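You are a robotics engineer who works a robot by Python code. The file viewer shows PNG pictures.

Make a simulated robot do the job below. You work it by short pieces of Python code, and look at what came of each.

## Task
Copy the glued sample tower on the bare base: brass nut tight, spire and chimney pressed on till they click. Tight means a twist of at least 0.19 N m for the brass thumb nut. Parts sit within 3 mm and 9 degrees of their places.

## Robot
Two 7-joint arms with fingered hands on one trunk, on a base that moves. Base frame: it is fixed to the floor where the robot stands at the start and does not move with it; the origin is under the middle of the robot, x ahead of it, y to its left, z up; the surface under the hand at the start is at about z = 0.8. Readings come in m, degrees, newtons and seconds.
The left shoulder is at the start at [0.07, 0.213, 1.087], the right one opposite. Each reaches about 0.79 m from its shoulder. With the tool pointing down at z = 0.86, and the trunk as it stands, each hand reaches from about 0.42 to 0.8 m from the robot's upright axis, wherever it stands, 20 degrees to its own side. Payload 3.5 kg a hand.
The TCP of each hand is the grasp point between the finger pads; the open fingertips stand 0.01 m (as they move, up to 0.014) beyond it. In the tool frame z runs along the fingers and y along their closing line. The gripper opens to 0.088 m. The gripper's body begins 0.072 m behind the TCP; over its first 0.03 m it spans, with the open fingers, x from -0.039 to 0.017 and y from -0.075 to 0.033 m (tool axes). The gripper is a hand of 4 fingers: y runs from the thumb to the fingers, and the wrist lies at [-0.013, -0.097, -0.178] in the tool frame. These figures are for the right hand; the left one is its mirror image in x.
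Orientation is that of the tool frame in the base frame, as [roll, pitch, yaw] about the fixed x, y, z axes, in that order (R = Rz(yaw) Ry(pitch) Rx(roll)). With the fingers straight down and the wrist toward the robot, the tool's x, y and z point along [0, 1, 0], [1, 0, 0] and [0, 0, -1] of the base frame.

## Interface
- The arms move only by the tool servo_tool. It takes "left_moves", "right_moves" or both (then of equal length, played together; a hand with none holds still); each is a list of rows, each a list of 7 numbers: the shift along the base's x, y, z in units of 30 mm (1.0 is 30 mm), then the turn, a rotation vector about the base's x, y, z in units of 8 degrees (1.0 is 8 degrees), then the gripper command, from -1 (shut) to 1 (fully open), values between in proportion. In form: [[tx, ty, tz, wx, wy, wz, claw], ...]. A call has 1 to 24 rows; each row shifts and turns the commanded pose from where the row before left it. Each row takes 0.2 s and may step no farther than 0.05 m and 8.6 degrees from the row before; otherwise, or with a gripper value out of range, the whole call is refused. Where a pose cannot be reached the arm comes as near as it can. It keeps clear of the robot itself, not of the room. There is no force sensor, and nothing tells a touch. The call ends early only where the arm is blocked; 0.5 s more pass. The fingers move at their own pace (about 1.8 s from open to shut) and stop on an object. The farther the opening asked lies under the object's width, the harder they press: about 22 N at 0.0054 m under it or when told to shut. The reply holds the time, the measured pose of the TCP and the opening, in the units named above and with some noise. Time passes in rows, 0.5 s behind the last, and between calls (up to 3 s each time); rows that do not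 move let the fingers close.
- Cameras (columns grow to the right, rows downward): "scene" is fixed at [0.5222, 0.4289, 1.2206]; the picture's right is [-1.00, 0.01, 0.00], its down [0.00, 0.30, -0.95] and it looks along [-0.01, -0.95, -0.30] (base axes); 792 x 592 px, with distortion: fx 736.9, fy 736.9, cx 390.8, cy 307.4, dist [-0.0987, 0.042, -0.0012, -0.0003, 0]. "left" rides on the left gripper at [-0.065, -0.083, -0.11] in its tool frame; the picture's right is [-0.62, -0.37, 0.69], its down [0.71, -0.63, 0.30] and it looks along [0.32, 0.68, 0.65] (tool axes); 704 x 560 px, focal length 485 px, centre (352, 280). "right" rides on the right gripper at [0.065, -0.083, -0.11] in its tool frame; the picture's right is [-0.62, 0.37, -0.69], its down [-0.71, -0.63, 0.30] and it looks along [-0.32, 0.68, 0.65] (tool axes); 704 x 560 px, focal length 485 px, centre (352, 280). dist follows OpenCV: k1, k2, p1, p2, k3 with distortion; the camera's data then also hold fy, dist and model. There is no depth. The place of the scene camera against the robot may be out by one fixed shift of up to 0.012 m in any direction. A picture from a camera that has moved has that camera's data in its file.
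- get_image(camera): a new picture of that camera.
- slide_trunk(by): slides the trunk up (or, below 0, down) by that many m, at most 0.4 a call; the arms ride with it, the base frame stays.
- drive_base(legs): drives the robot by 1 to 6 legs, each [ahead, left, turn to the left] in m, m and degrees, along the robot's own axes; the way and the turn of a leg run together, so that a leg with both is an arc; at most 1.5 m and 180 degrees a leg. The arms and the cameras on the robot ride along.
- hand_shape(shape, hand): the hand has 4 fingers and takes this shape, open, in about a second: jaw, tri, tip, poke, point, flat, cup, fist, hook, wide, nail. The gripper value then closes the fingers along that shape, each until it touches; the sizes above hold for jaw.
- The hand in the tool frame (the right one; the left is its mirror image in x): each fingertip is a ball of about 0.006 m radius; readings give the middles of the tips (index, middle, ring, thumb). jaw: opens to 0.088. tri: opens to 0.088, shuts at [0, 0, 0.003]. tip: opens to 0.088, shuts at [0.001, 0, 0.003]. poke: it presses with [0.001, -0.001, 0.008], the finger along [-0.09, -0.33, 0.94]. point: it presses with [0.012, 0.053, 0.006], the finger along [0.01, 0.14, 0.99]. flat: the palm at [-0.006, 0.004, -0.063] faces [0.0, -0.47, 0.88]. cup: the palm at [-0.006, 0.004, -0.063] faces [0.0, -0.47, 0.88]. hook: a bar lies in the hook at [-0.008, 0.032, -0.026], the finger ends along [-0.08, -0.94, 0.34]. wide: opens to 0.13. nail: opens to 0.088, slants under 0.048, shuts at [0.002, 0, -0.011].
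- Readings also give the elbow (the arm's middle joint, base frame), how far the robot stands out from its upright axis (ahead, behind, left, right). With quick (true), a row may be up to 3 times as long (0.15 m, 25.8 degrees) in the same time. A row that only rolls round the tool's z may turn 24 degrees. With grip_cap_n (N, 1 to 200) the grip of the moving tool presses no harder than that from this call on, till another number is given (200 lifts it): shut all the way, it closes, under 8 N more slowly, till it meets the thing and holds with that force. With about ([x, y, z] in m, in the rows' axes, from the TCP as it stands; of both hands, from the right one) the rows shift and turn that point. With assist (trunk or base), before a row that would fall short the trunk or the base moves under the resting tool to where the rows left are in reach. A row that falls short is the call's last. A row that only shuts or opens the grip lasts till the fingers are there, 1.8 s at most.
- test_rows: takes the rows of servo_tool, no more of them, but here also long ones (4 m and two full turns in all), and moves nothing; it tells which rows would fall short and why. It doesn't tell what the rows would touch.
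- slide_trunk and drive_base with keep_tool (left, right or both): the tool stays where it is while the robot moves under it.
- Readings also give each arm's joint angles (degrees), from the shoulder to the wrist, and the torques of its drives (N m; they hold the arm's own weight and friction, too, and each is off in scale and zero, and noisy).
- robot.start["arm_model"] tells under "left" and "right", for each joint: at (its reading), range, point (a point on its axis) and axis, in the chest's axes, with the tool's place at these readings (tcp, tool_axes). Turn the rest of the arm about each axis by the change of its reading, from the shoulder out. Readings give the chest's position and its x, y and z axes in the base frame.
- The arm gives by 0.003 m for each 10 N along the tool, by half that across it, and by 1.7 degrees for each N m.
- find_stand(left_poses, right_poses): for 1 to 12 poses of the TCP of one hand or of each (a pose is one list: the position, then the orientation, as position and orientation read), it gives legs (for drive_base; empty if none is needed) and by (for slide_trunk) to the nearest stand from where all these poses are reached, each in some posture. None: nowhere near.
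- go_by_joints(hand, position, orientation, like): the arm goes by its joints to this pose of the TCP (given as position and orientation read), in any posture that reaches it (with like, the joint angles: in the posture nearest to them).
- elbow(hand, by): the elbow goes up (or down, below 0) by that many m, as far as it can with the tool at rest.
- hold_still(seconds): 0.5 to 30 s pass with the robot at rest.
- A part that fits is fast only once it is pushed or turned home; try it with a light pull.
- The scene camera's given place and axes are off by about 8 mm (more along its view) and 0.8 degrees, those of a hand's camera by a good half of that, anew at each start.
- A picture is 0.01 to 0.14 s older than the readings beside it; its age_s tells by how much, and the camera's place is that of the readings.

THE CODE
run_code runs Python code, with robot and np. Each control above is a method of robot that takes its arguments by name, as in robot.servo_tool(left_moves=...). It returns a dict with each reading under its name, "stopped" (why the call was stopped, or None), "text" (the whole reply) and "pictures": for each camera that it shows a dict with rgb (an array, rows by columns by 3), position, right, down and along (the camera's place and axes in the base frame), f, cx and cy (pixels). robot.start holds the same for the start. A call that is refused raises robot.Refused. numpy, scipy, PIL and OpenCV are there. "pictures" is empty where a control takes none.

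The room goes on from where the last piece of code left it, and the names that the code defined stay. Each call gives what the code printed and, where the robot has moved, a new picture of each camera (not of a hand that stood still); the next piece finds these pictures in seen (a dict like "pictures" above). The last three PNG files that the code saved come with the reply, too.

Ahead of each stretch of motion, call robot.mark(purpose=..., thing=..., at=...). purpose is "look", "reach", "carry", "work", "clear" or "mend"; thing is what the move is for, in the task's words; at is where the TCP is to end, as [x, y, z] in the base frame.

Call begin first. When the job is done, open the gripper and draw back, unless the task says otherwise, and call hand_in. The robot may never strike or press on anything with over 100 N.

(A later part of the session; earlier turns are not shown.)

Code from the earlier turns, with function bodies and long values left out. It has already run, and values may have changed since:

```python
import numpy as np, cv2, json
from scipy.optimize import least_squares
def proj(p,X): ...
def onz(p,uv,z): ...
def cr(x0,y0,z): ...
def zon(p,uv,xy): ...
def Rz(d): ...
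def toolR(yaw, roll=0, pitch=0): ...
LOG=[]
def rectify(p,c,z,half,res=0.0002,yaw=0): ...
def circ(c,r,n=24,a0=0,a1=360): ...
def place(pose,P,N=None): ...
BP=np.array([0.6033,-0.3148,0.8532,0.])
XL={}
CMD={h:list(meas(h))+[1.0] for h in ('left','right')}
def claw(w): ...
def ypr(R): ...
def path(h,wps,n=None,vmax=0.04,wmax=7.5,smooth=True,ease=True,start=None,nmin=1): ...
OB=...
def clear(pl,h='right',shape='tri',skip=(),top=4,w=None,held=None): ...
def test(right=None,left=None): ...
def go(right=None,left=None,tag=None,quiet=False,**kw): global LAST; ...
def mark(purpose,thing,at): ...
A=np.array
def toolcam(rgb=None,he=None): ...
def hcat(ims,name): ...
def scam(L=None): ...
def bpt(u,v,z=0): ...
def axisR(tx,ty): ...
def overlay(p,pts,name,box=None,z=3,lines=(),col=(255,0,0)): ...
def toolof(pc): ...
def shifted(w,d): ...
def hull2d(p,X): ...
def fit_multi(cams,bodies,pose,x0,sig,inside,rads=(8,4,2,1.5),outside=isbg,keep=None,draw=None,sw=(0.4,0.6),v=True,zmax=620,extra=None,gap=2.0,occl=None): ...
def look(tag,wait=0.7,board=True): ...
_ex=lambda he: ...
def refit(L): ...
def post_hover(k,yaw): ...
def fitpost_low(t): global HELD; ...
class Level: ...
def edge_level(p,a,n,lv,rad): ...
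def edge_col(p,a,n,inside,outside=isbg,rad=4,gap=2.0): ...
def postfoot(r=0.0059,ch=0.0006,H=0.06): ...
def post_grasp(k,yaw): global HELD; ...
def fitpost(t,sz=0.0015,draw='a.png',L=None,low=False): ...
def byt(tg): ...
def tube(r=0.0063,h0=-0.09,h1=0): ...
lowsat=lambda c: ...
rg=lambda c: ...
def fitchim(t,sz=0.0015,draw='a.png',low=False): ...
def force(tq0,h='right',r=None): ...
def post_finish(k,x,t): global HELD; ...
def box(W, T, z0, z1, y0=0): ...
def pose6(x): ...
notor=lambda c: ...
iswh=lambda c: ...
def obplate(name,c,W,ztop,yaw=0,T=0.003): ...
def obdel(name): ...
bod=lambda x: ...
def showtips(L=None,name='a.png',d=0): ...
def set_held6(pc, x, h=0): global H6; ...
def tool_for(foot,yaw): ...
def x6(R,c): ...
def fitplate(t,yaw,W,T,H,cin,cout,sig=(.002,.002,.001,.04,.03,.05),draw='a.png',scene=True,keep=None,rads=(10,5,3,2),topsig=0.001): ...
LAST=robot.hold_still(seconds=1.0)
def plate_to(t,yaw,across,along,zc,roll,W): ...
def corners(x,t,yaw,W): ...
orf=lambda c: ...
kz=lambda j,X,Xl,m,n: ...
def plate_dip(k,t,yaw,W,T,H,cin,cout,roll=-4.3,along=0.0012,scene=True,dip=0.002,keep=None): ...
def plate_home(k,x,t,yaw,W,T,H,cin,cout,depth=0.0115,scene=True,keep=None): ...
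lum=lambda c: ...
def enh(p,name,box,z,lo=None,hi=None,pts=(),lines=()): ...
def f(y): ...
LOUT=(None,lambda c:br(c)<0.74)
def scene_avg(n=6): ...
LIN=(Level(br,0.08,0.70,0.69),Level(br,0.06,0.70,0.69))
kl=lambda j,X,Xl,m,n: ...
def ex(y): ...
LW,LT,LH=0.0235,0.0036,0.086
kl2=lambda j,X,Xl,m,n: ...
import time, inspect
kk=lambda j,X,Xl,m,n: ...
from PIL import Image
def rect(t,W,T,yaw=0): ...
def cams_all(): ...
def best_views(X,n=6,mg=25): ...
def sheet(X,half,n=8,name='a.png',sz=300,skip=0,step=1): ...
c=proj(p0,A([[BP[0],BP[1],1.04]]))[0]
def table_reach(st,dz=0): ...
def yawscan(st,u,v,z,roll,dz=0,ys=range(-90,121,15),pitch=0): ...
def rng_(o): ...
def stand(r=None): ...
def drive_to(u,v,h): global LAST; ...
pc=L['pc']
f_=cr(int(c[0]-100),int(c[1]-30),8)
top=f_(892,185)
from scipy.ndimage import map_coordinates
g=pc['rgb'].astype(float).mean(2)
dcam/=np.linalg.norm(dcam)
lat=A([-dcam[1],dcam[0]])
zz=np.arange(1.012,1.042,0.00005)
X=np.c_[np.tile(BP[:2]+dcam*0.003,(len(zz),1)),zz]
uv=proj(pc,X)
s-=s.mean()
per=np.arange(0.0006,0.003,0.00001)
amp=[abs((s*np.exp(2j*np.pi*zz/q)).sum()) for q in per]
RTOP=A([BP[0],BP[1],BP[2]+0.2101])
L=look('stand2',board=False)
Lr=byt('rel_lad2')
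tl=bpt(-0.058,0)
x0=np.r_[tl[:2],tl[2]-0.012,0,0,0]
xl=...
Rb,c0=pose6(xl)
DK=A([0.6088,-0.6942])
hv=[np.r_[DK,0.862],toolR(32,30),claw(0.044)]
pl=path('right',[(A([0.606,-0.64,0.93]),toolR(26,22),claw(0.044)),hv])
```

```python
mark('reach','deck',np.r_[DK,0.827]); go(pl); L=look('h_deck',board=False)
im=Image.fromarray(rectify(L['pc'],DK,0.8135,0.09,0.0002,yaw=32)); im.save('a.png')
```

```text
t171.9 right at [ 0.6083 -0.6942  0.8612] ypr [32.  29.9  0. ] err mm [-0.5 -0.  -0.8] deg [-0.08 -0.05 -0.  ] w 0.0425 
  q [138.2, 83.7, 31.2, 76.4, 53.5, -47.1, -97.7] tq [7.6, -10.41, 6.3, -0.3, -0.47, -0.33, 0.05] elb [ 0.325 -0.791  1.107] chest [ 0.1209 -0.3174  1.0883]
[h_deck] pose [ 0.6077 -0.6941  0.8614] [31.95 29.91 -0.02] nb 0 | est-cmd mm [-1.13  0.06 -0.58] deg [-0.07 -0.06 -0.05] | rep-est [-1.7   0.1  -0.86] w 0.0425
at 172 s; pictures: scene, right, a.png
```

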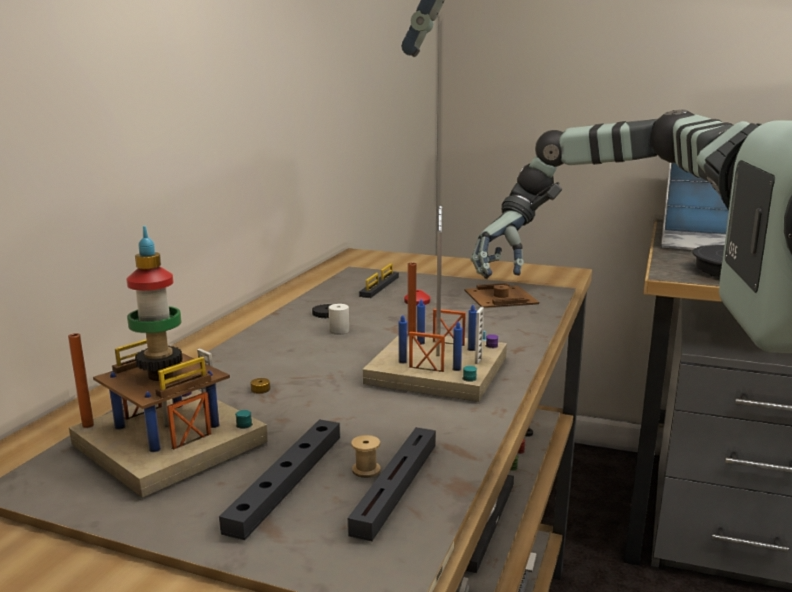

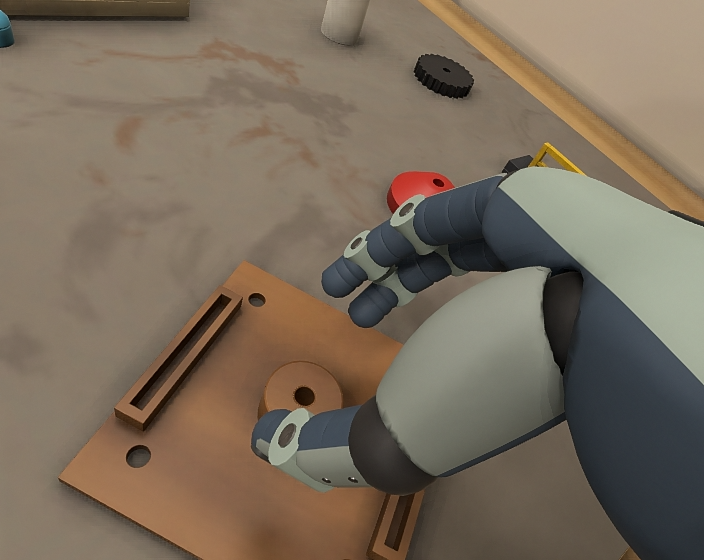

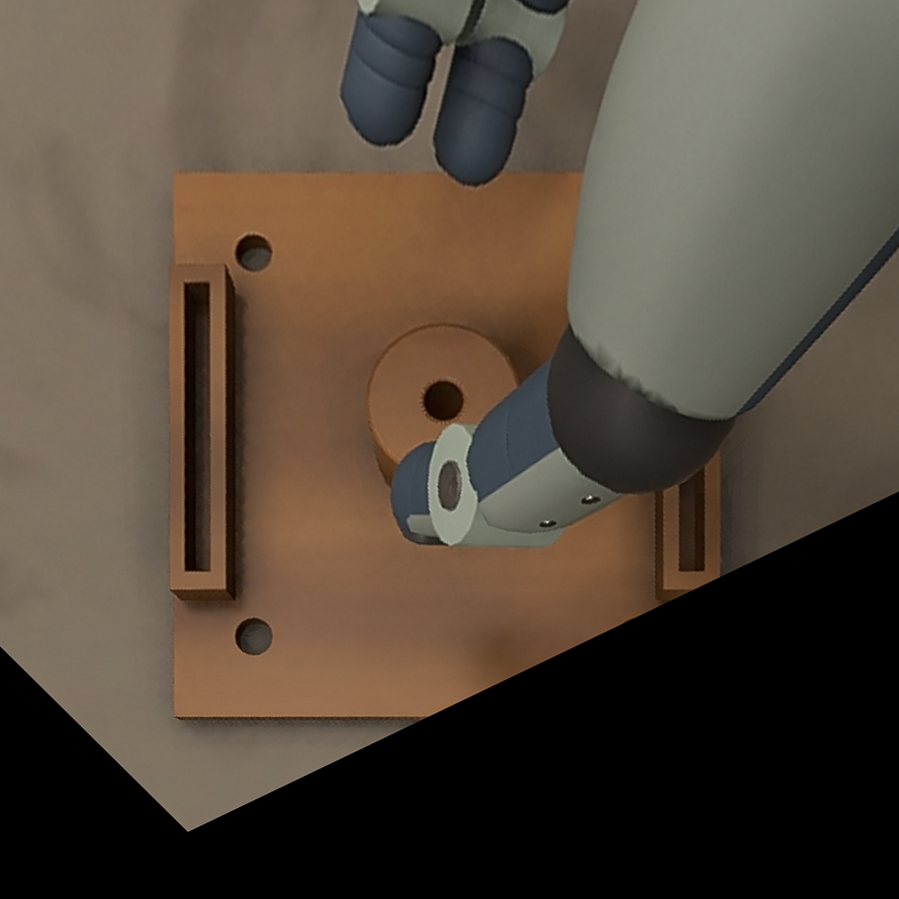

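```python
from scipy.ndimage import gaussian_filter
def seg(a,b,step=0.002,trim=0.001,n=None):
    a=A(a,float);b=A(b,float); l=np.linalg.norm(b-a); d=(b-a)/l; s=np.linspace(trim,l-trim,n or max(2,int(l/step))); return a+s[:,None]*d,np.tile(d,(len(s),1))
def arc(c,r,n=24,a0=0,a1=360):
    P_,N_=circ(c,r,n,a0,a1); return P_,np.c_[-N_[:,1],N_[:,0],0*N_[:,0]]
def rct(cx,cy,z,hx,hy,nx,ny):
    C=[(cx+hx,cy+hy,z),(cx-hx,cy+hy,z),(cx-hx,cy-hy,z),(cx+hx,cy-hy,z)]
    return [seg(C[i],C[(i+1)%4],n=(nx,ny)[i%2],trim=0.0008) for i in range(4)]
def cat(E): return np.vstack([e[0] for e in E]),np.vstack([e[1] for e in E])
def grad_meas(p,X,Tn,rad,thr=5,okcol=None):
    uv=proj(p,X); t2=proj(p,X+Tn*1e-4)-uv; t2/=np.linalg.norm(t2,axis=1)[:,None]; n=np.c_[t2[:,1],-t2[:,0]]
    s=np.arange(-rad-1.5,rad+1.51,0.25); img=p['rgb'].astype(float); H_,W_=img.shape[:2]
    pr=0
    for k in (-0.8,0,0.8):
        q=uv[:,None]+s[None,:,None]*n[:,None]+k*t2[:,None]
        pr=pr+np.stack([map_coordinates(img[...,ch],[q[...,1]-.5,q[...,0]-.5],order=1,mode='nearest') for ch in range(3)],-1)/3
    G=np.linalg.norm(pr[:,6:]-pr[:,:-6],axis=2); sg=s[3:-3]; j=np.argmax(G*np.exp(-0.5*(sg/(0.8*rad))**2),1); i=np.arange(len(X))
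    for _ in range(3):
        j=np.clip(j,1,G.shape[1]-2); j=j+np.argmax(np.stack([G[i,j-1],G[i,j],G[i,j+1]],1),1)-1
    ok=(j>1)&(j<G.shape[1]-2); j=np.clip(j,2,G.shape[1]-3); w=np.stack([G[i,j+k] for k in range(-2,3)],1); w=w-w.min(1,keepdims=True)+1e-6
    d=sg[j]+0.25*(w*np.arange(-2,3)).sum(1)/w.sum(1); ok&=(G[i,j]>thr)&(uv[:,0]>4)&(uv[:,0]<W_-4)&(uv[:,1]>4)&(uv[:,1]<H_-4)&((X-p['position'])@p['along']>0.02)
    m=uv+d[:,None]*n
    if okcol is not None:
        a=pr[i,np.clip(j+3-6,0,len(s)-1)]; b=pr[i,np.clip(j+3+6,0,len(s)-1)]; ok&=okcol(a,b,m)
    return ok,m,n
def fit_edges(cams,model,x0,sig,rads=(6,3,2),okcol=None,draw=None,thr=8,z=None,v=True,extra=None,sw=0.35):
    """model(x,j)->(X,T) in table frame for camera j"""
    x0=A(x0,float); x=x0.copy(); sig=A(sig,float)
    for rad in rads:
        M=[]
        for j,p in enumerate(cams):
            sc_=p.get('dist') is not None; X,Tn=model(x,j); ok,m,n=grad_meas(p,X,Tn,min(rad,2) if sc_ else rad,thr,(lambda a,b,m,j=j:okcol(a,b,m,j)) if okcol else None); M.append((p,j,ok,m,n))
        F=lambda y:np.concatenate([((proj(p,model(y,j)[0][ok])-m[ok])*n[ok]).sum(1)/sw for p,j,ok,m,n in M])
        def G(y):
            e=F(y); c_=max(1.5,rad); return np.concatenate([np.sign(e)*c_*np.sqrt(np.log1p((e/c_)**2)),(y-x0)/sig]+([extra(y)] if extra else []))
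        res=least_squares(G,x,x_scale=np.minimum(sig,0.02)); x=res.x
    if v: print('fit',x.round(4),'\n sd*1e3',(np.sqrt(np.diag(np.linalg.pinv(res.jac.T@res.jac)))*1000).round(2),'n',[int(m[2].sum()) for m in M],'rms',round(float(np.median(abs(F(x)))*1.48*sw),2))
    if draw:
        ims=[]
        for p,j,ok,m,n in M:
            uv=proj(p,model(x,j)[0]); bx=np.r_[np.maximum(uv.min(0)-12,0),np.minimum(uv.max(0)+12,p['rgb'].shape[1::-1])]; zz_=z or min(10,800/max(bx[2]-bx[0],bx[3]-bx[1]))
            t2=np.c_[-n[:,1],n[:,0]]; ims.append(overlay(p,m[ok],None,bx,zz_,lines=[[a-b*5/zz_,a+b*5/zz_] for a,b in zip(uv,t2)]))
        hcat(ims,draw)
    return x
# hand mask from colour: deck is strongly orange
isdeck=lambda c_:(c_[...,0]>1.45*c_[...,2])&(c_[...,0]>1.25*c_[...,1])
nothand=lambda c_:(c_[...,0]>1.04*c_[...,1])&(c_[...,0]>1.1*c_[...,2])
def deck_edges(D):
    a,hh,rh,r0,hs,ys,so_x,so_y,si_x,si_y,rp=D
    E=rct(0,0,0,a,a,40,40); E[0]=cat([seg((a,a,0),(0.04,a,0),n=8),seg((-0.034,a,0),(-a,a,0),n=10)]); E[2]=cat([seg((a,-a,0),(0.04,-a,0),n=8),seg((-0.034,-a,0),(-a,-a,0),n=10)]); del E[1]
    E+=[arc((sx*0.038,sy*0.038,0),rp,20) for sx in(1,-1) for sy in(1,-1)]+[arc((0,0,hh),rh,40),arc((0,0,hh),r0,20)]
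    for s in (1,-1): E+=rct(0,s*ys,hs,so_x,so_y,16,4)+rct(0,s*ys,hs,si_x,si_y,16,2)
    return cat(E)
D0=A([0.054,0.0165,0.0137,0.0036,0.007,0.0465,0.031,0.0053,0.0274,0.0023,0.00365])
def mdl(x,j):
    P_,T_=deck_edges(x[6:]); Rb,c_=pose6(x[:6]); return P_@Rb.T+c_,T_@Rb.T
okd=lambda a,b,m,j:(isdeck(a)|isdeck(b))&nothand(a)&nothand(b)
pc=L['pc']; c0=np.r_[DK,0.8135]+Rz(32)@A([0.0011,0.0008,0]); c0=pc['position']+(c0-pc['position'])/1.01
xd=fit_edges([pc],mdl,np.r_[c0,0,0,np.radians(32),D0],[.003,.003,.003,.002,.002,.03]+[.002]*11,rads=(4,3,2,1.5),okcol=okd,draw='a.png')
print((xd[6:]*1000).round(2),np.degrees(xd[3:6]))
```

```text
fit [ 0.6086 -0.6933  0.8149 -0.0022 -0.0008  0.5591  0.0539  0.016   0.0134  0.0036  0.0071  0.047   0.0309  0.0054  0.0275  0.0024  0.0037] 
 sd*1e3 [0.04 0.03 0.11 1.04 0.98 0.52 0.04 0.12 0.04 0.03 0.11 0.04 0.05 0.02 0.06 0.02 0.02] n [229] rms 0.15
[53.88 16.04 13.38  3.57  7.06 46.97 30.92  5.38 27.48  2.44  3.68] [-0.1243 -0.0435 32.0315]
at 172 s; pictures: a.png
```

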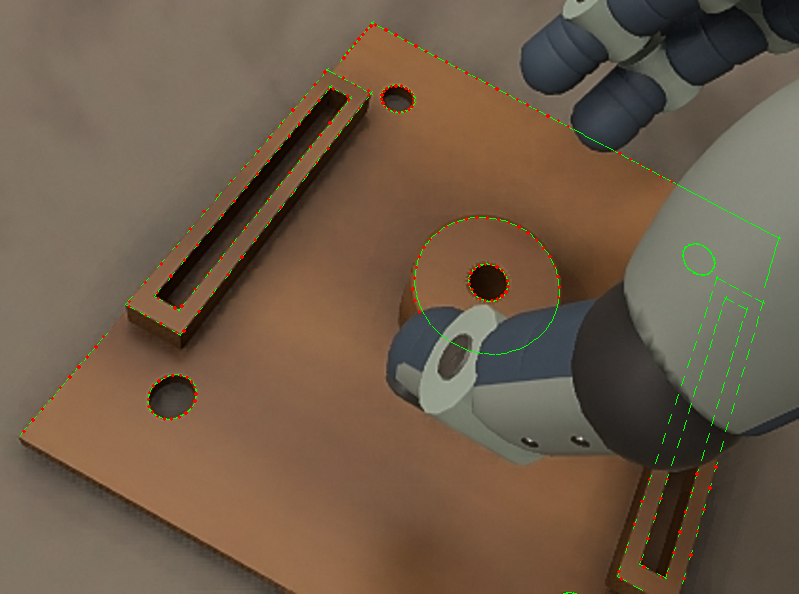

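```python
DD=xd[6:].copy(); DE=deck_edges(DD)
def deckm(x,j):
    Rb,c_=pose6(x[:6]); return DE[0]@Rb.T+c_,DE[1]@Rb.T
def fitdeck(x0,cams=None,sig=(.003,.003,.003,.06,.06,.06),rads=(6,3,2,1.5),draw='a.png'):
    x=fit_edges(cams or [LOG[-1]['pc']],deckm,x0,sig,rads=rads,okcol=okd,draw=draw,v=False); tp,tR=toolof(LOG[-1]['pc']); Rb,c_=pose6(x)
    print('deck',x[:3].round(4),'tilt',np.degrees(x[3:5]).round(2),'yaw',np.degrees(x[5]).round(2),'TCP in deck mm',(Rb.T@(tp-c_)*1000).round(2)); return x
g=xd[:3]+Rz(32)@A([-0.0005,-0.0015,0.0130])
pl=path('right',[(g,toolR(32,30),claw(0.038))],vmax=0.016); go(pl,quiet=True); L=look('g_deck',board=False); xd2=fitdeck(xd[:6])
```

```text
[g_deck] pose [ 0.6094 -0.6945  0.8283] [31.89 29.92  0.13] nb 0 | est-cmd mm [0.45 0.28 0.38] deg [-0.13  0.05 -0.05] | rep-est [0.67 0.42 0.57] w 0.0383
deck [ 0.6084 -0.6941  0.8139] tilt [-0.02  0.01] yaw 32.0 TCP in deck mm [ 0.65 -0.95 14.45]
at 173 s; pictures: scene, right, a.png
```

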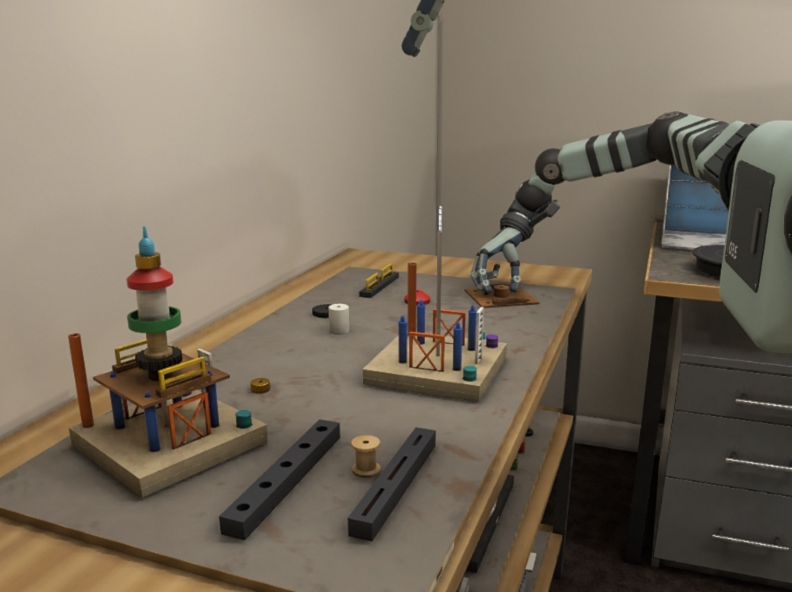

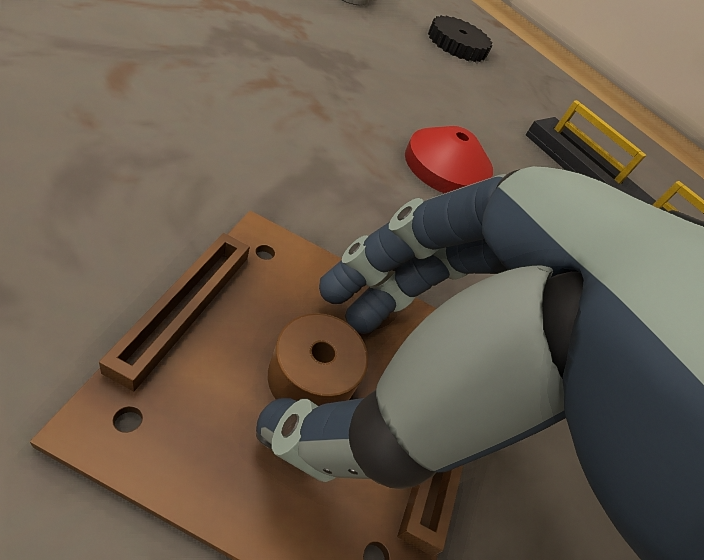

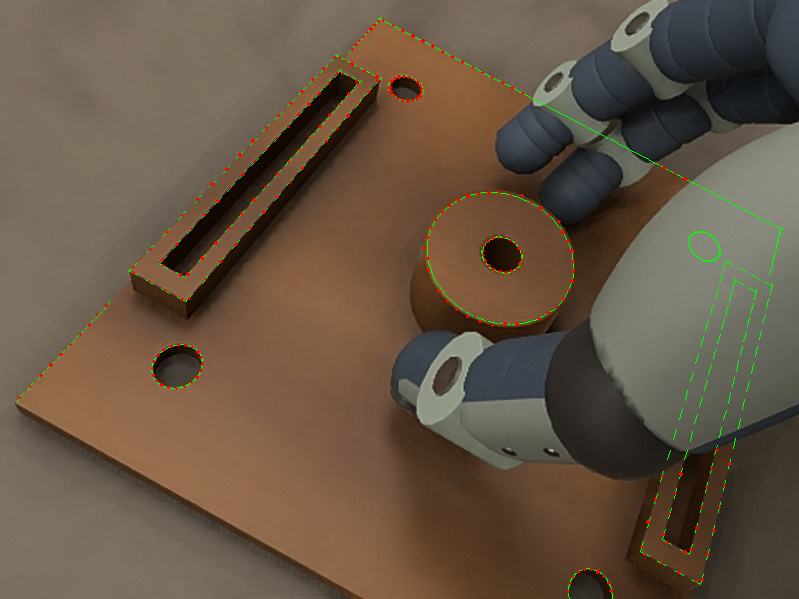

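```python
w=shifted(CMD['right'],Rz(32)@A([-0.0012,-0.0005,-0.0018]))
go([w,[w[0],w[1],-1.0]],grip_cap_n=12,quiet=True); L=look('c_deck',board=False); xd3=fitdeck(xd2); print(LAST['right_fingertips'])
```

```text
[c_deck] pose [ 0.6088 -0.6946  0.827 ] [32.2  29.82 -0.32] nb 0 | est-cmd mm [0.12 0.97 0.46] deg [-0.   -0.34  0.04] | rep-est [0.18 1.45 0.69] w 0.0273
deck [ 0.6064 -0.6944  0.8134] tilt [ 0.02 -0.01] yaw 32.16 TCP in deck mm [ 1.85 -1.45 13.53]
[[0.008, 0.0141, 0.0039], [-0.0071, 0.0202, 0.0033], [-0.0207, -0.0058, -0.0456], [0.0003, -0.0232, 0.0026]]
at 174 s; pictures: scene, right, a.png
```

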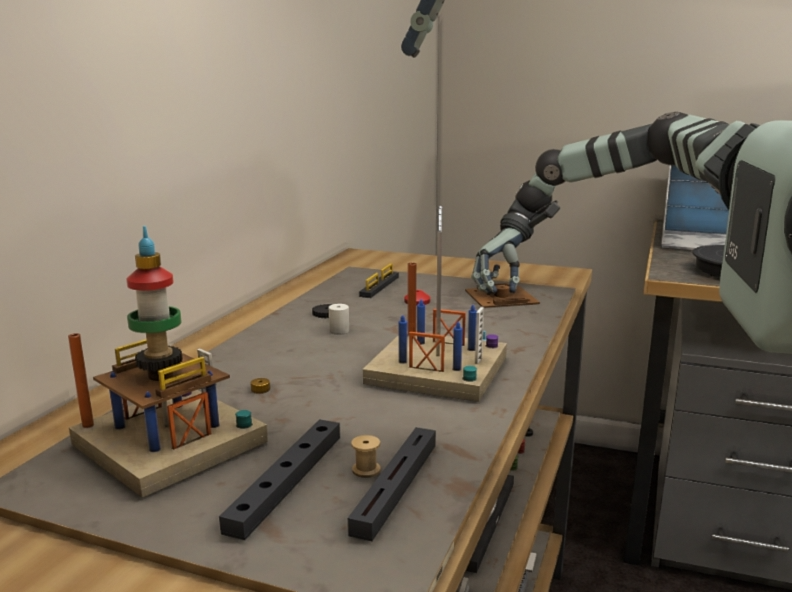

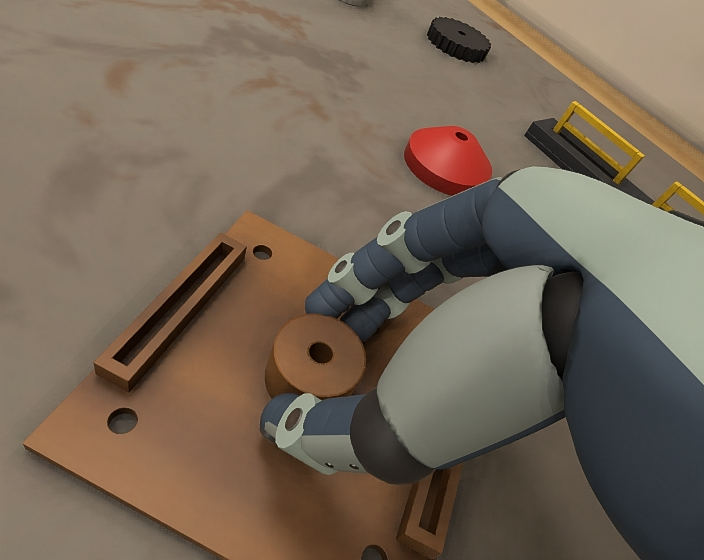

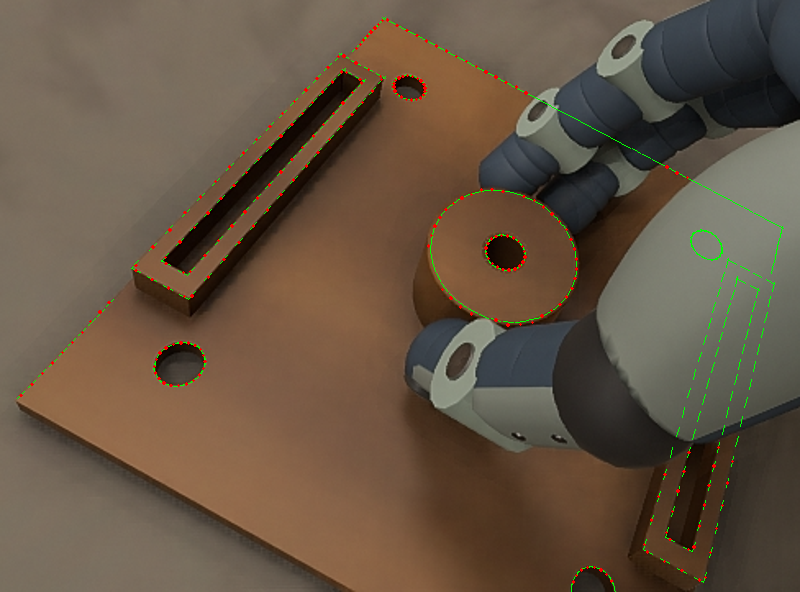

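```python
LAST=robot.hold_still(seconds=0.5); L=look('c_deck2',board=False,wait=0); xd3=fitdeck(xd3,draw=None); print(LAST['right_fingertips'])
tp,tR=toolof(L['pc']); Rb,c_=pose6(xd3)
for k,tt in zip('imrt',LAST['right_fingertips']):
    q=Rb.T@(tp+tR@A(tt)-c_)*1000; print(k,q.round(1),'rad',np.hypot(*q[:2]).round(1))
overlay(L['pc'],proj(L['pc'],A(LAST['right_fingertips'])@tR.T+tp),'a.png',[230,240,420,470],4.5)
```

```text
[c_deck2] pose [ 0.6094 -0.6946  0.8275] [32.39 29.78 -0.53] nb 0 | est-cmd mm [0.62 0.03 0.58] deg [ 0.06 -0.51  0.13] | rep-est [0.93 0.05 0.87] w 0.026
deck [ 0.6066 -0.6945  0.8132] tilt [-0.06 -0.05] yaw 32.24 TCP in deck mm [ 2.29 -1.55 14.39]
[[0.0072, 0.0174, 0.0025], [-0.0067, 0.0153, 0.0028], [-0.0207, -0.0058, -0.0456], [0.0003, -0.0232, 0.0026]]
i [19.7  5.9 15.9] rad 20.6
m [17.6 -6.   8.7] rad 18.6
r [ -3.8 -42.2  43.6] rad 42.3
t [-20.9   0.   12.1] rad 20.9
at 175 s; pictures: scene, a.png
```

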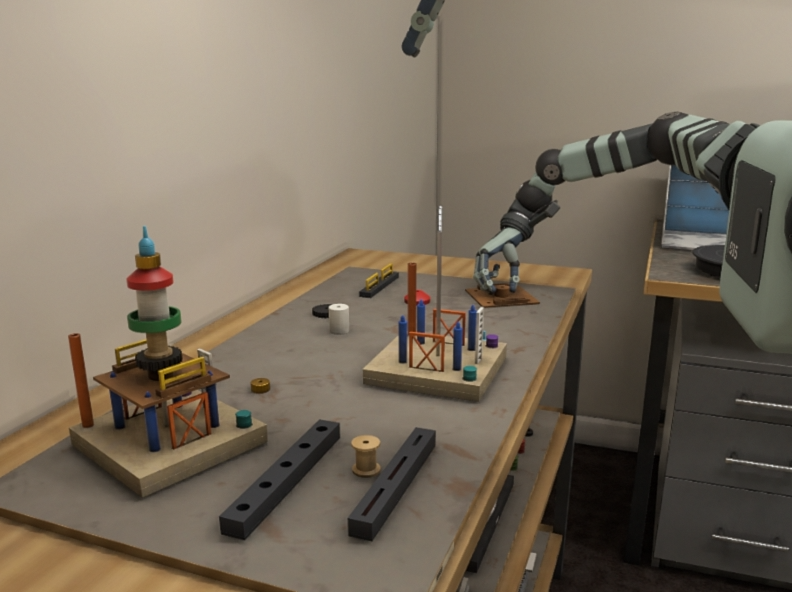

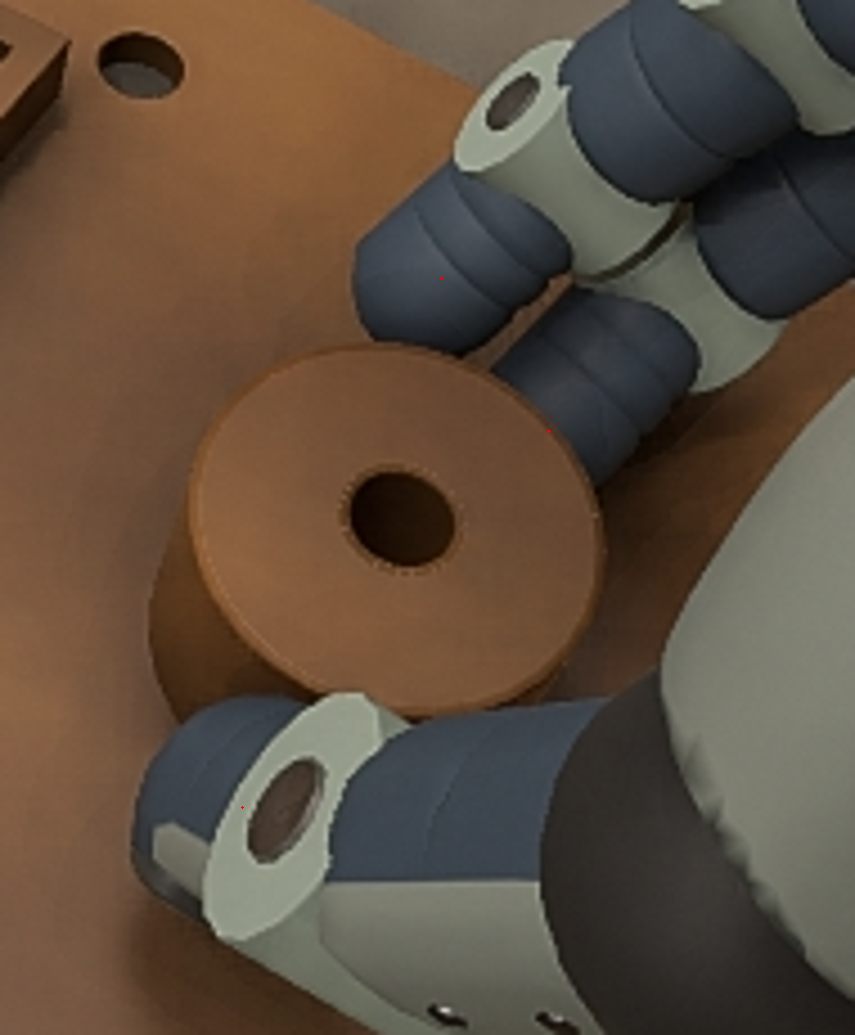

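```python
mark('carry','deck',[BP[0],BP[1],BP[2]+0.076])
w=CMD['right']; go([shifted(w,[0,0,0.003]),shifted(w,[0,0,0.010]),shifted(w,[0,0,0.020])],quiet=True); L=look('l_deck',board=False)
x0=xd3.copy(); x0[2]+=0.019; xd4=fitdeck(x0,rads=(12,6,3,2,1.5),sig=(.004,.004,.004,.1,.1,.06)); print(LAST['right_fingertips'])
```

```text
[l_deck] pose [ 0.609  -0.6953  0.8467] [31.85 29.85  0.04] nb 0 | est-cmd mm [-0.4  -0.71 -0.82] deg [-0.14 -0.04 -0.12] | rep-est [-0.6  -1.07 -1.24] w 0.0206
deck [ 0.6062 -0.6944  0.8321] tilt [ 1.32 -0.22] yaw 29.34 TCP in deck mm [ 1.78 -1.96 14.67]
[[0.0083, 0.0141, 0.0033], [-0.0076, 0.0145, 0.0041], [-0.0208, -0.0059, -0.052], [-0.0001, -0.0212, 0.0025]]
at 176 s; pictures: scene, right, a.png
```

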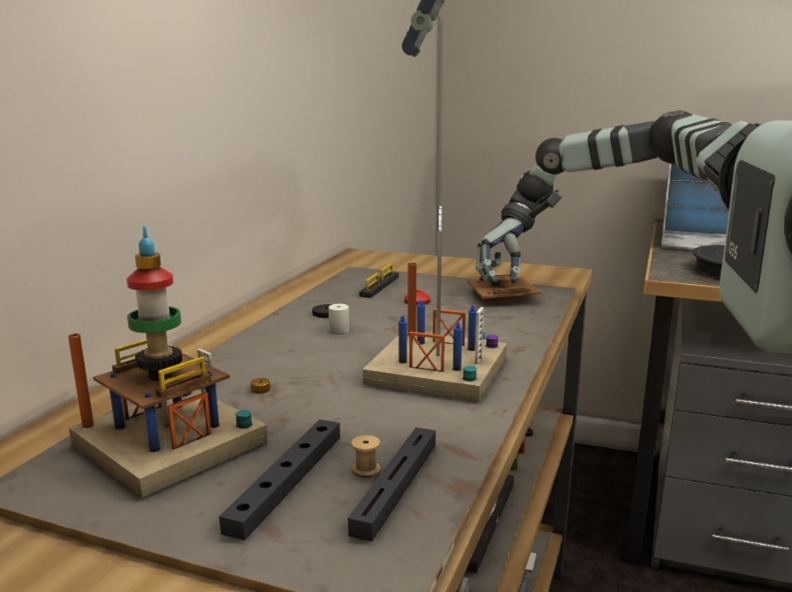

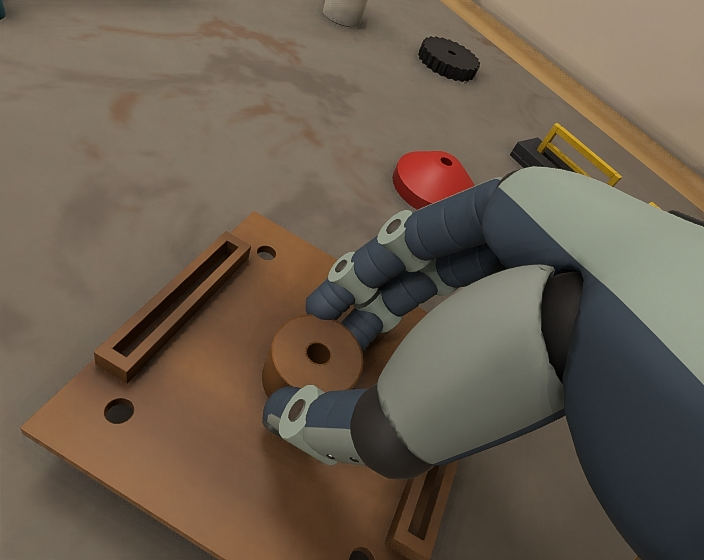

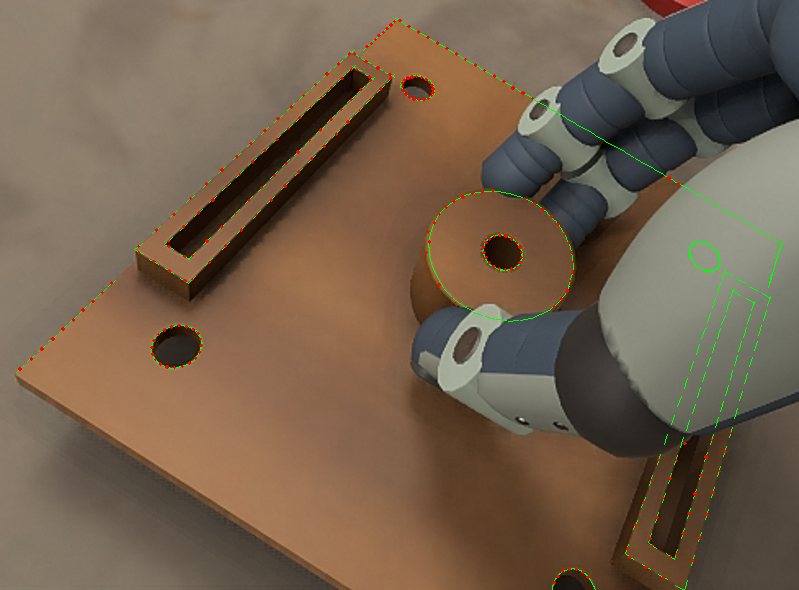

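```python
LAST=robot.hold_still(seconds=1.0); L=look('l_deck2',board=False,wait=0); xd4=fitdeck(xd4,draw=None); print(LAST['right_fingertips'])
def set_hd(x):
    global HD
    tp,tR=toolof(LOG[-1]['pc']); Rb,c_=pose6(x); HD=(tR.T@(c_-tp),tR.T@Rb)
def tool_for_deck(c_,yaw=0,tilt=(0,0)):
    Rb=pose6(np.r_[c_,tilt,np.radians(yaw)])[0]; R=Rb@HD[1].T; return [A(c_)-R@HD[0],R,CMD['right'][2]]
def deck_now():
    tp,tR=toolof(LOG[-1]['pc']); return x6(tR@HD[1],tp+tR@HD[0])
set_hd(xd4); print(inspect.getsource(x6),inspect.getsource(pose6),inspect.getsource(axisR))
# predicted view at the waypoint beside the rod and over it
def predcam(w):
    tc=toolcam(); q=dict(LOG[-1]['pc']); q['position']=w[0]+w[1]@tc['position']
    for k in ('right','down','along'): q[k]=w[1]@tc[k]
    return q
ims=[]
for off in ([0,-0.085,0.012],[0.03,-0.075,0.012],[0,0,0.008]):
    w=tool_for_deck(RTOP+off); q=predcam(w)
    bd=place(BP,A([[1,1,0],[1,-1,0],[-1,-1,0],[-1,1,0],[1,1,0]])*0.08)
    ln=[proj(q,bd),proj(q,A([BP[:3],RTOP]))]+[proj(q,A([bpt(a*0.038,b*0.038),bpt(a*0.038,b*0.038,0.067)])) for a in(1,-1) for b in(1,-1)]
    ims.append(overlay(q,proj(q,A([XL[k] for k in ('nut','dish','spool','gear','lantern','rack1a','rack2a','sA')])),None,None,0.8,lines=ln)); print(ypr(w[1]))
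hcat(ims,'a.png')
```

```text
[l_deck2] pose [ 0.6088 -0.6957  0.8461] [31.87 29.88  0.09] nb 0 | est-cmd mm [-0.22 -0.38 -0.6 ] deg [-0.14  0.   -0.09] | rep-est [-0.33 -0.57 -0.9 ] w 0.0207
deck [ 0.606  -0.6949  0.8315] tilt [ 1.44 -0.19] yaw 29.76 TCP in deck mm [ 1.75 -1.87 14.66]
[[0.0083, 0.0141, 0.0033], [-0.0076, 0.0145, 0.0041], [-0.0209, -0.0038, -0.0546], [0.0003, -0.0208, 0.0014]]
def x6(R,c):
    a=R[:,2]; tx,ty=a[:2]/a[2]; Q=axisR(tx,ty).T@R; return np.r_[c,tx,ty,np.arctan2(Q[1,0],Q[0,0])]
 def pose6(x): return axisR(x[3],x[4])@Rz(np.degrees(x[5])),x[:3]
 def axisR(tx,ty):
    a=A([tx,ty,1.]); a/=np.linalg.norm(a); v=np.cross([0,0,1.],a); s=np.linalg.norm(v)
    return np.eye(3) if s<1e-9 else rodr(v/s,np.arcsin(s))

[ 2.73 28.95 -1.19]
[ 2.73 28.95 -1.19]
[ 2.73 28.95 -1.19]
at 177 s; pictures: scene, a.png
```

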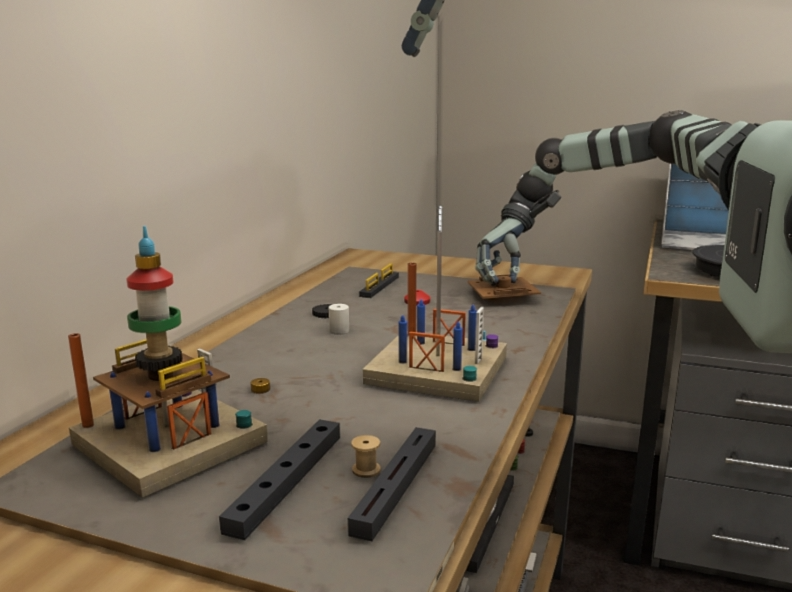

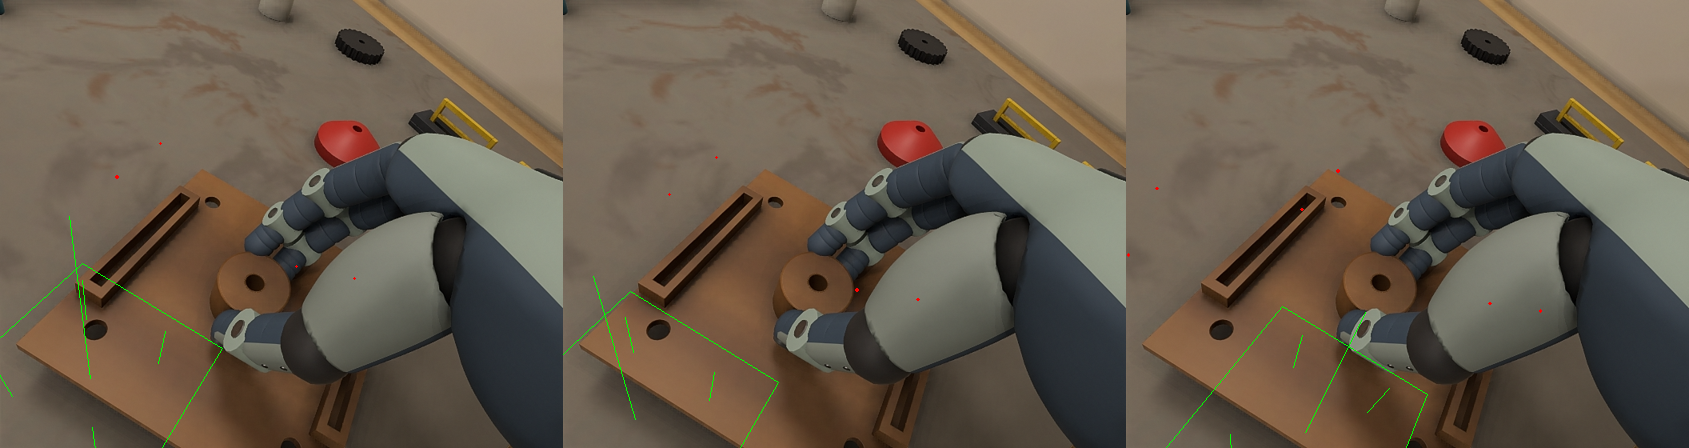

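```python
def deck_spheres():
    G_=A([[a,b,0] for a in np.linspace(-.052,.052,7) for b in np.linspace(-.052,.052,7)])-[0,0,0.002]
    return np.c_[G_@HD[1].T+HD[0],np.full(len(G_),0.003)]
w1=tool_for_deck([0.607,-0.66,0.90],22); w2=tool_for_deck([0.613,-0.50,1.03],2); w3=tool_for_deck(RTOP+[0,-0.075,0.012],np.degrees(BP[3]))
pl=path('right',[w1,w2,w3],vmax=0.034,wmax=5); clear(pl,held=deck_spheres(),w=0.025); test(pl); print(BP)
```

```text
n 13 ik 0.1 q [154.  55.  53. 124.  52.  -6.  -0.] clear mm: [('rod', 19, 13, 84), ('floor', 20, 1, 99), ('roof', 79, 2, 102), ('chimney', 90, 10, 105)]
every row is in reach
right fingertips at the last pose, as now bent (base frame): [[0.449, -0.591, 1.073], [0.445, -0.603, 1.065], [0.414, -0.635, 1.109], [0.413, -0.586, 1.069]]
[ 0.615  -0.3225  0.8341 -0.0076]
at 177 s; pictures: scene
```

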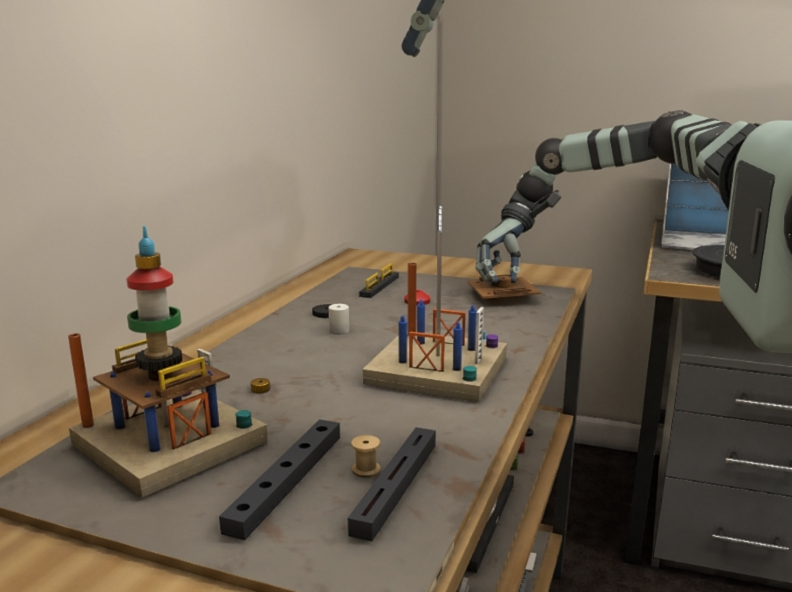

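```python
w3=tool_for_deck(RTOP+[0,-0.075,0.012],0); pl=path('right',[w1,w2,w3],vmax=0.034,wmax=5)
go(pl); L=look('s_deck',board=False); xs=fitdeck(deck_now()); print(LAST['right_fingertips'])
```

```text
t180.4 right at [ 0.6171 -0.3992  1.0721] ypr [ 2.7 28.9 -1. ] err mm [0.4 0.2 1.2] deg [-0.06  0.16  0.06] w 0.0202 
  q [150.8, 56.3, 58.3, 123.0, 54.7, -6.2, -1.1] tq [8.1, -5.1, 5.53, -3.49, -0.85, 0.37, 0.01] elb [ 0.367 -0.72   1.242] chest [ 0.1208 -0.3132  1.0848]
[s_deck] pose [ 0.6167 -0.3995  1.071 ] [ 2.8  28.79 -1.08] nb 0 | est-cmd mm [-0.01 -0.09  0.11] deg [-0.16  0.09  0.12] | rep-est [-0.02 -0.14  0.17] w 0.0202
deck [ 0.6148 -0.3979  1.0564] tilt [-0.24 -1.35] yaw -0.96 TCP in deck mm [ 1.95 -1.2  14.68]
[[0.007, 0.0144, 0.0033], [-0.0069, 0.0128, 0.0029], [-0.0209, -0.0038, -0.0546], [0.0003, -0.0208, 0.0014]]
at 180 s; pictures: scene, right, a.png
```

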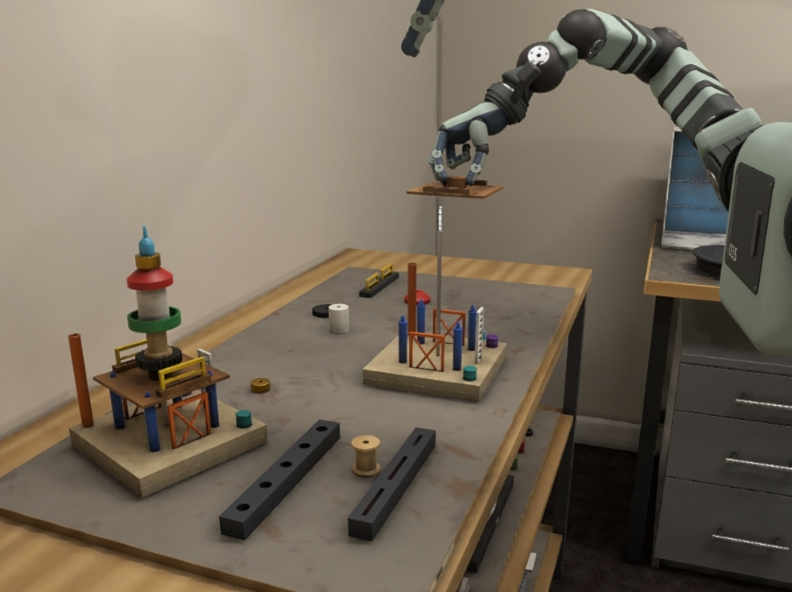

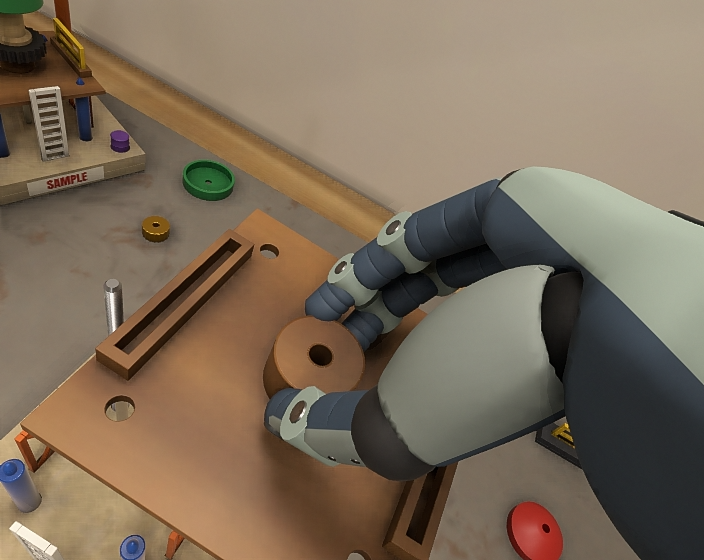

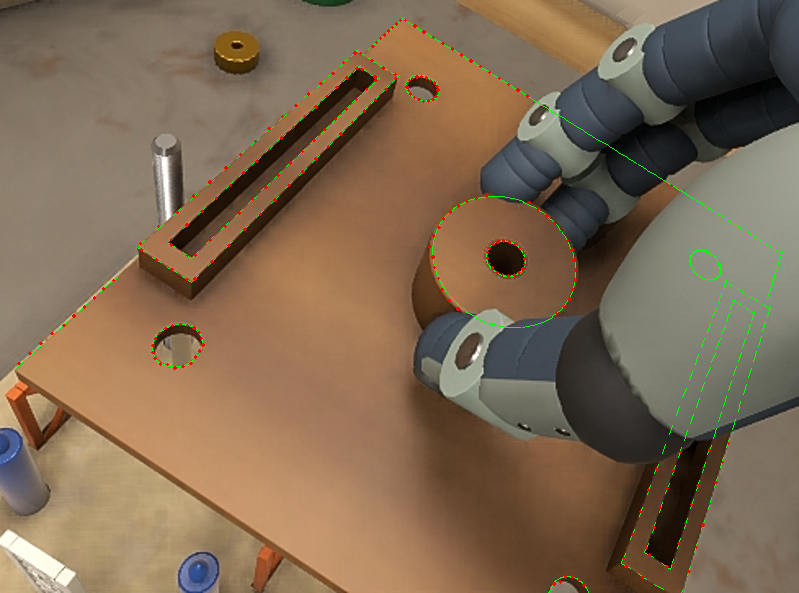

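```python
pc=L['pc']
def rodm(x,j): return arc(x[:3],x[3],20)
xr=fit_edges([pc],rodm,np.r_[onz(pc,(112.5,284.5),RTOP[2]),0.0021],[.002,.002,.00001,.0003],rads=(1.5,1),thr=4,draw=None)
print('rod top seen - known (mm)',((xr[:3]-RTOP)*1000).round(2))
S=scene_avg(6); S8=dict(S); S8['rgb']=np.clip(S['rgb'],0,255).astype(np.uint8)
def deck_scene(x,j):
    a=DD[0]; E=cat([seg((a,a,-0.004),(-a,a,-0.004),n=40),seg((a,a,0),(a,-a,0),n=14),seg((-a,a,-0.004),(-a,-a,-0.004),n=14),seg((a,a,-0.004),(a,a,0),n=3,trim=0.001),seg((-a,-a,-0.004),(-a,-a,0),n=3,trim=0.001),seg((a,-a,0),(0.03,-a,0),n=8),seg((-a,-a,0),(-0.035,-a,0),n=8)])
    Rb,c_=pose6(x[:6]); return E[0]@Rb.T+c_,E[1]@Rb.T
Rb,c_=pose6(xs); hl=hull2d(S8,box(0.1078,0.1078,-0.004,0)@Rb.T+c_)
c=proj(S8,xs[None,:3])[0]
i1=overlay(S8,proj(S8,A([RTOP])),None,np.r_[c-[60,25],c+[60,35]],8,lines=[np.vstack([hl,hl[:1]])])
lm=[bpt(-0.038,0.038,0.067),bpt(-0.038,-0.038,0.067),RTOP,XL['nut'],XL['dish'],XL['roof']]
cs=[proj(pc,circ(bpt(-0.038,s*0.038,0.058),0.0055)[0]) for s in(1,-1)]
i2=overlay(pc,proj(pc,A(lm)),None,[0,150,260,560],2.2,lines=cs+[proj(pc,rodm(xr,0)[0])])
hcat([i1,i2],'a.png')
```

```text
fit [ 0.6154 -0.3226  1.0442  0.002 ] 
 sd*1e3 [0.04 0.04 0.01 0.03] n [20] rms 0.09
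rod top seen - known (mm) [ 0.46 -0.1   0.  ]
at 180 s; pictures: a.png
```

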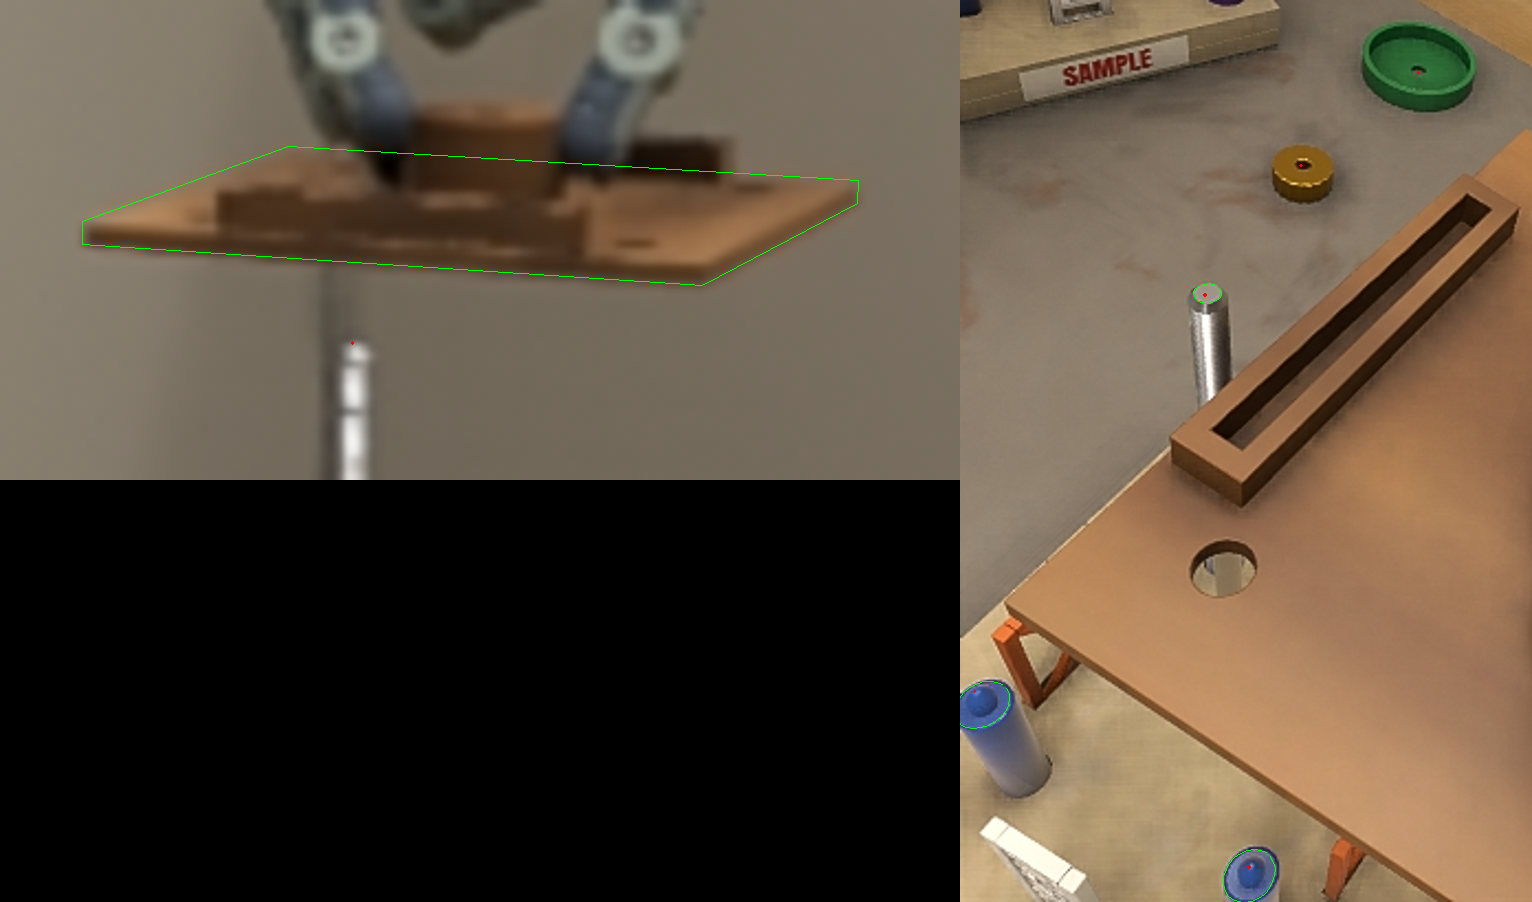

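```python
set_hd(xs); Lside=L
w=tool_for_deck(RTOP+[0.0003,-0.0001,0.0072],0)
pl=path('right',[shifted(w,[0,-0.012,0.004]),w],vmax=0.02); go(pl,quiet=True); L=look('o_deck',board=False); xo=fitdeck(deck_now(),draw=None); pc=L['pc']
def showscene_deck(x,name=None):
    S=scene_avg(6); S8=dict(S); S8['rgb']=np.clip(S['rgb'],0,255).astype(np.uint8)
    Rb,c_=pose6(x); hl=hull2d(S8,box(0.1078,0.1078,-0.004,0)@Rb.T+c_); c=proj(S8,x[None,:3])[0]
    return S8,overlay(S8,proj(S8,A([RTOP])),name,np.r_[c-[60,25],c+[60,35]],8,lines=[np.vstack([hl,hl[:1]])])
S8,i1=showscene_deck(xo)
bd=place(BP,A([[1,1,0],[1,-1,0],[-1,-1,0],[-1,1,0],[1,1,0]])*0.08)
i2=overlay(pc,proj(pc,A(lm)),None,[0,150,300,560],2.2,lines=[proj(pc,circ(bpt(-0.038,s*0.038,0.058),0.0055)[0]) for s in(1,-1)]+[proj(pc,bd)])
hcat([i1,i2],'a.png')
```

```text
[o_deck] pose [ 0.617  -0.3235  1.0655] [ 3.44 27.67 -0.71] nb 0 | est-cmd mm [-0.23  0.3  -0.64] deg [ 0.21  0.03 -0.14] | rep-est [-0.34  0.46 -0.95] w 0.0202
deck [ 0.6151 -0.3223  1.0508] tilt [ 0.03 -0.3 ] yaw -0.16 TCP in deck mm [ 1.92 -1.17 14.69]
at 182 s; pictures: scene, right, a.png
```

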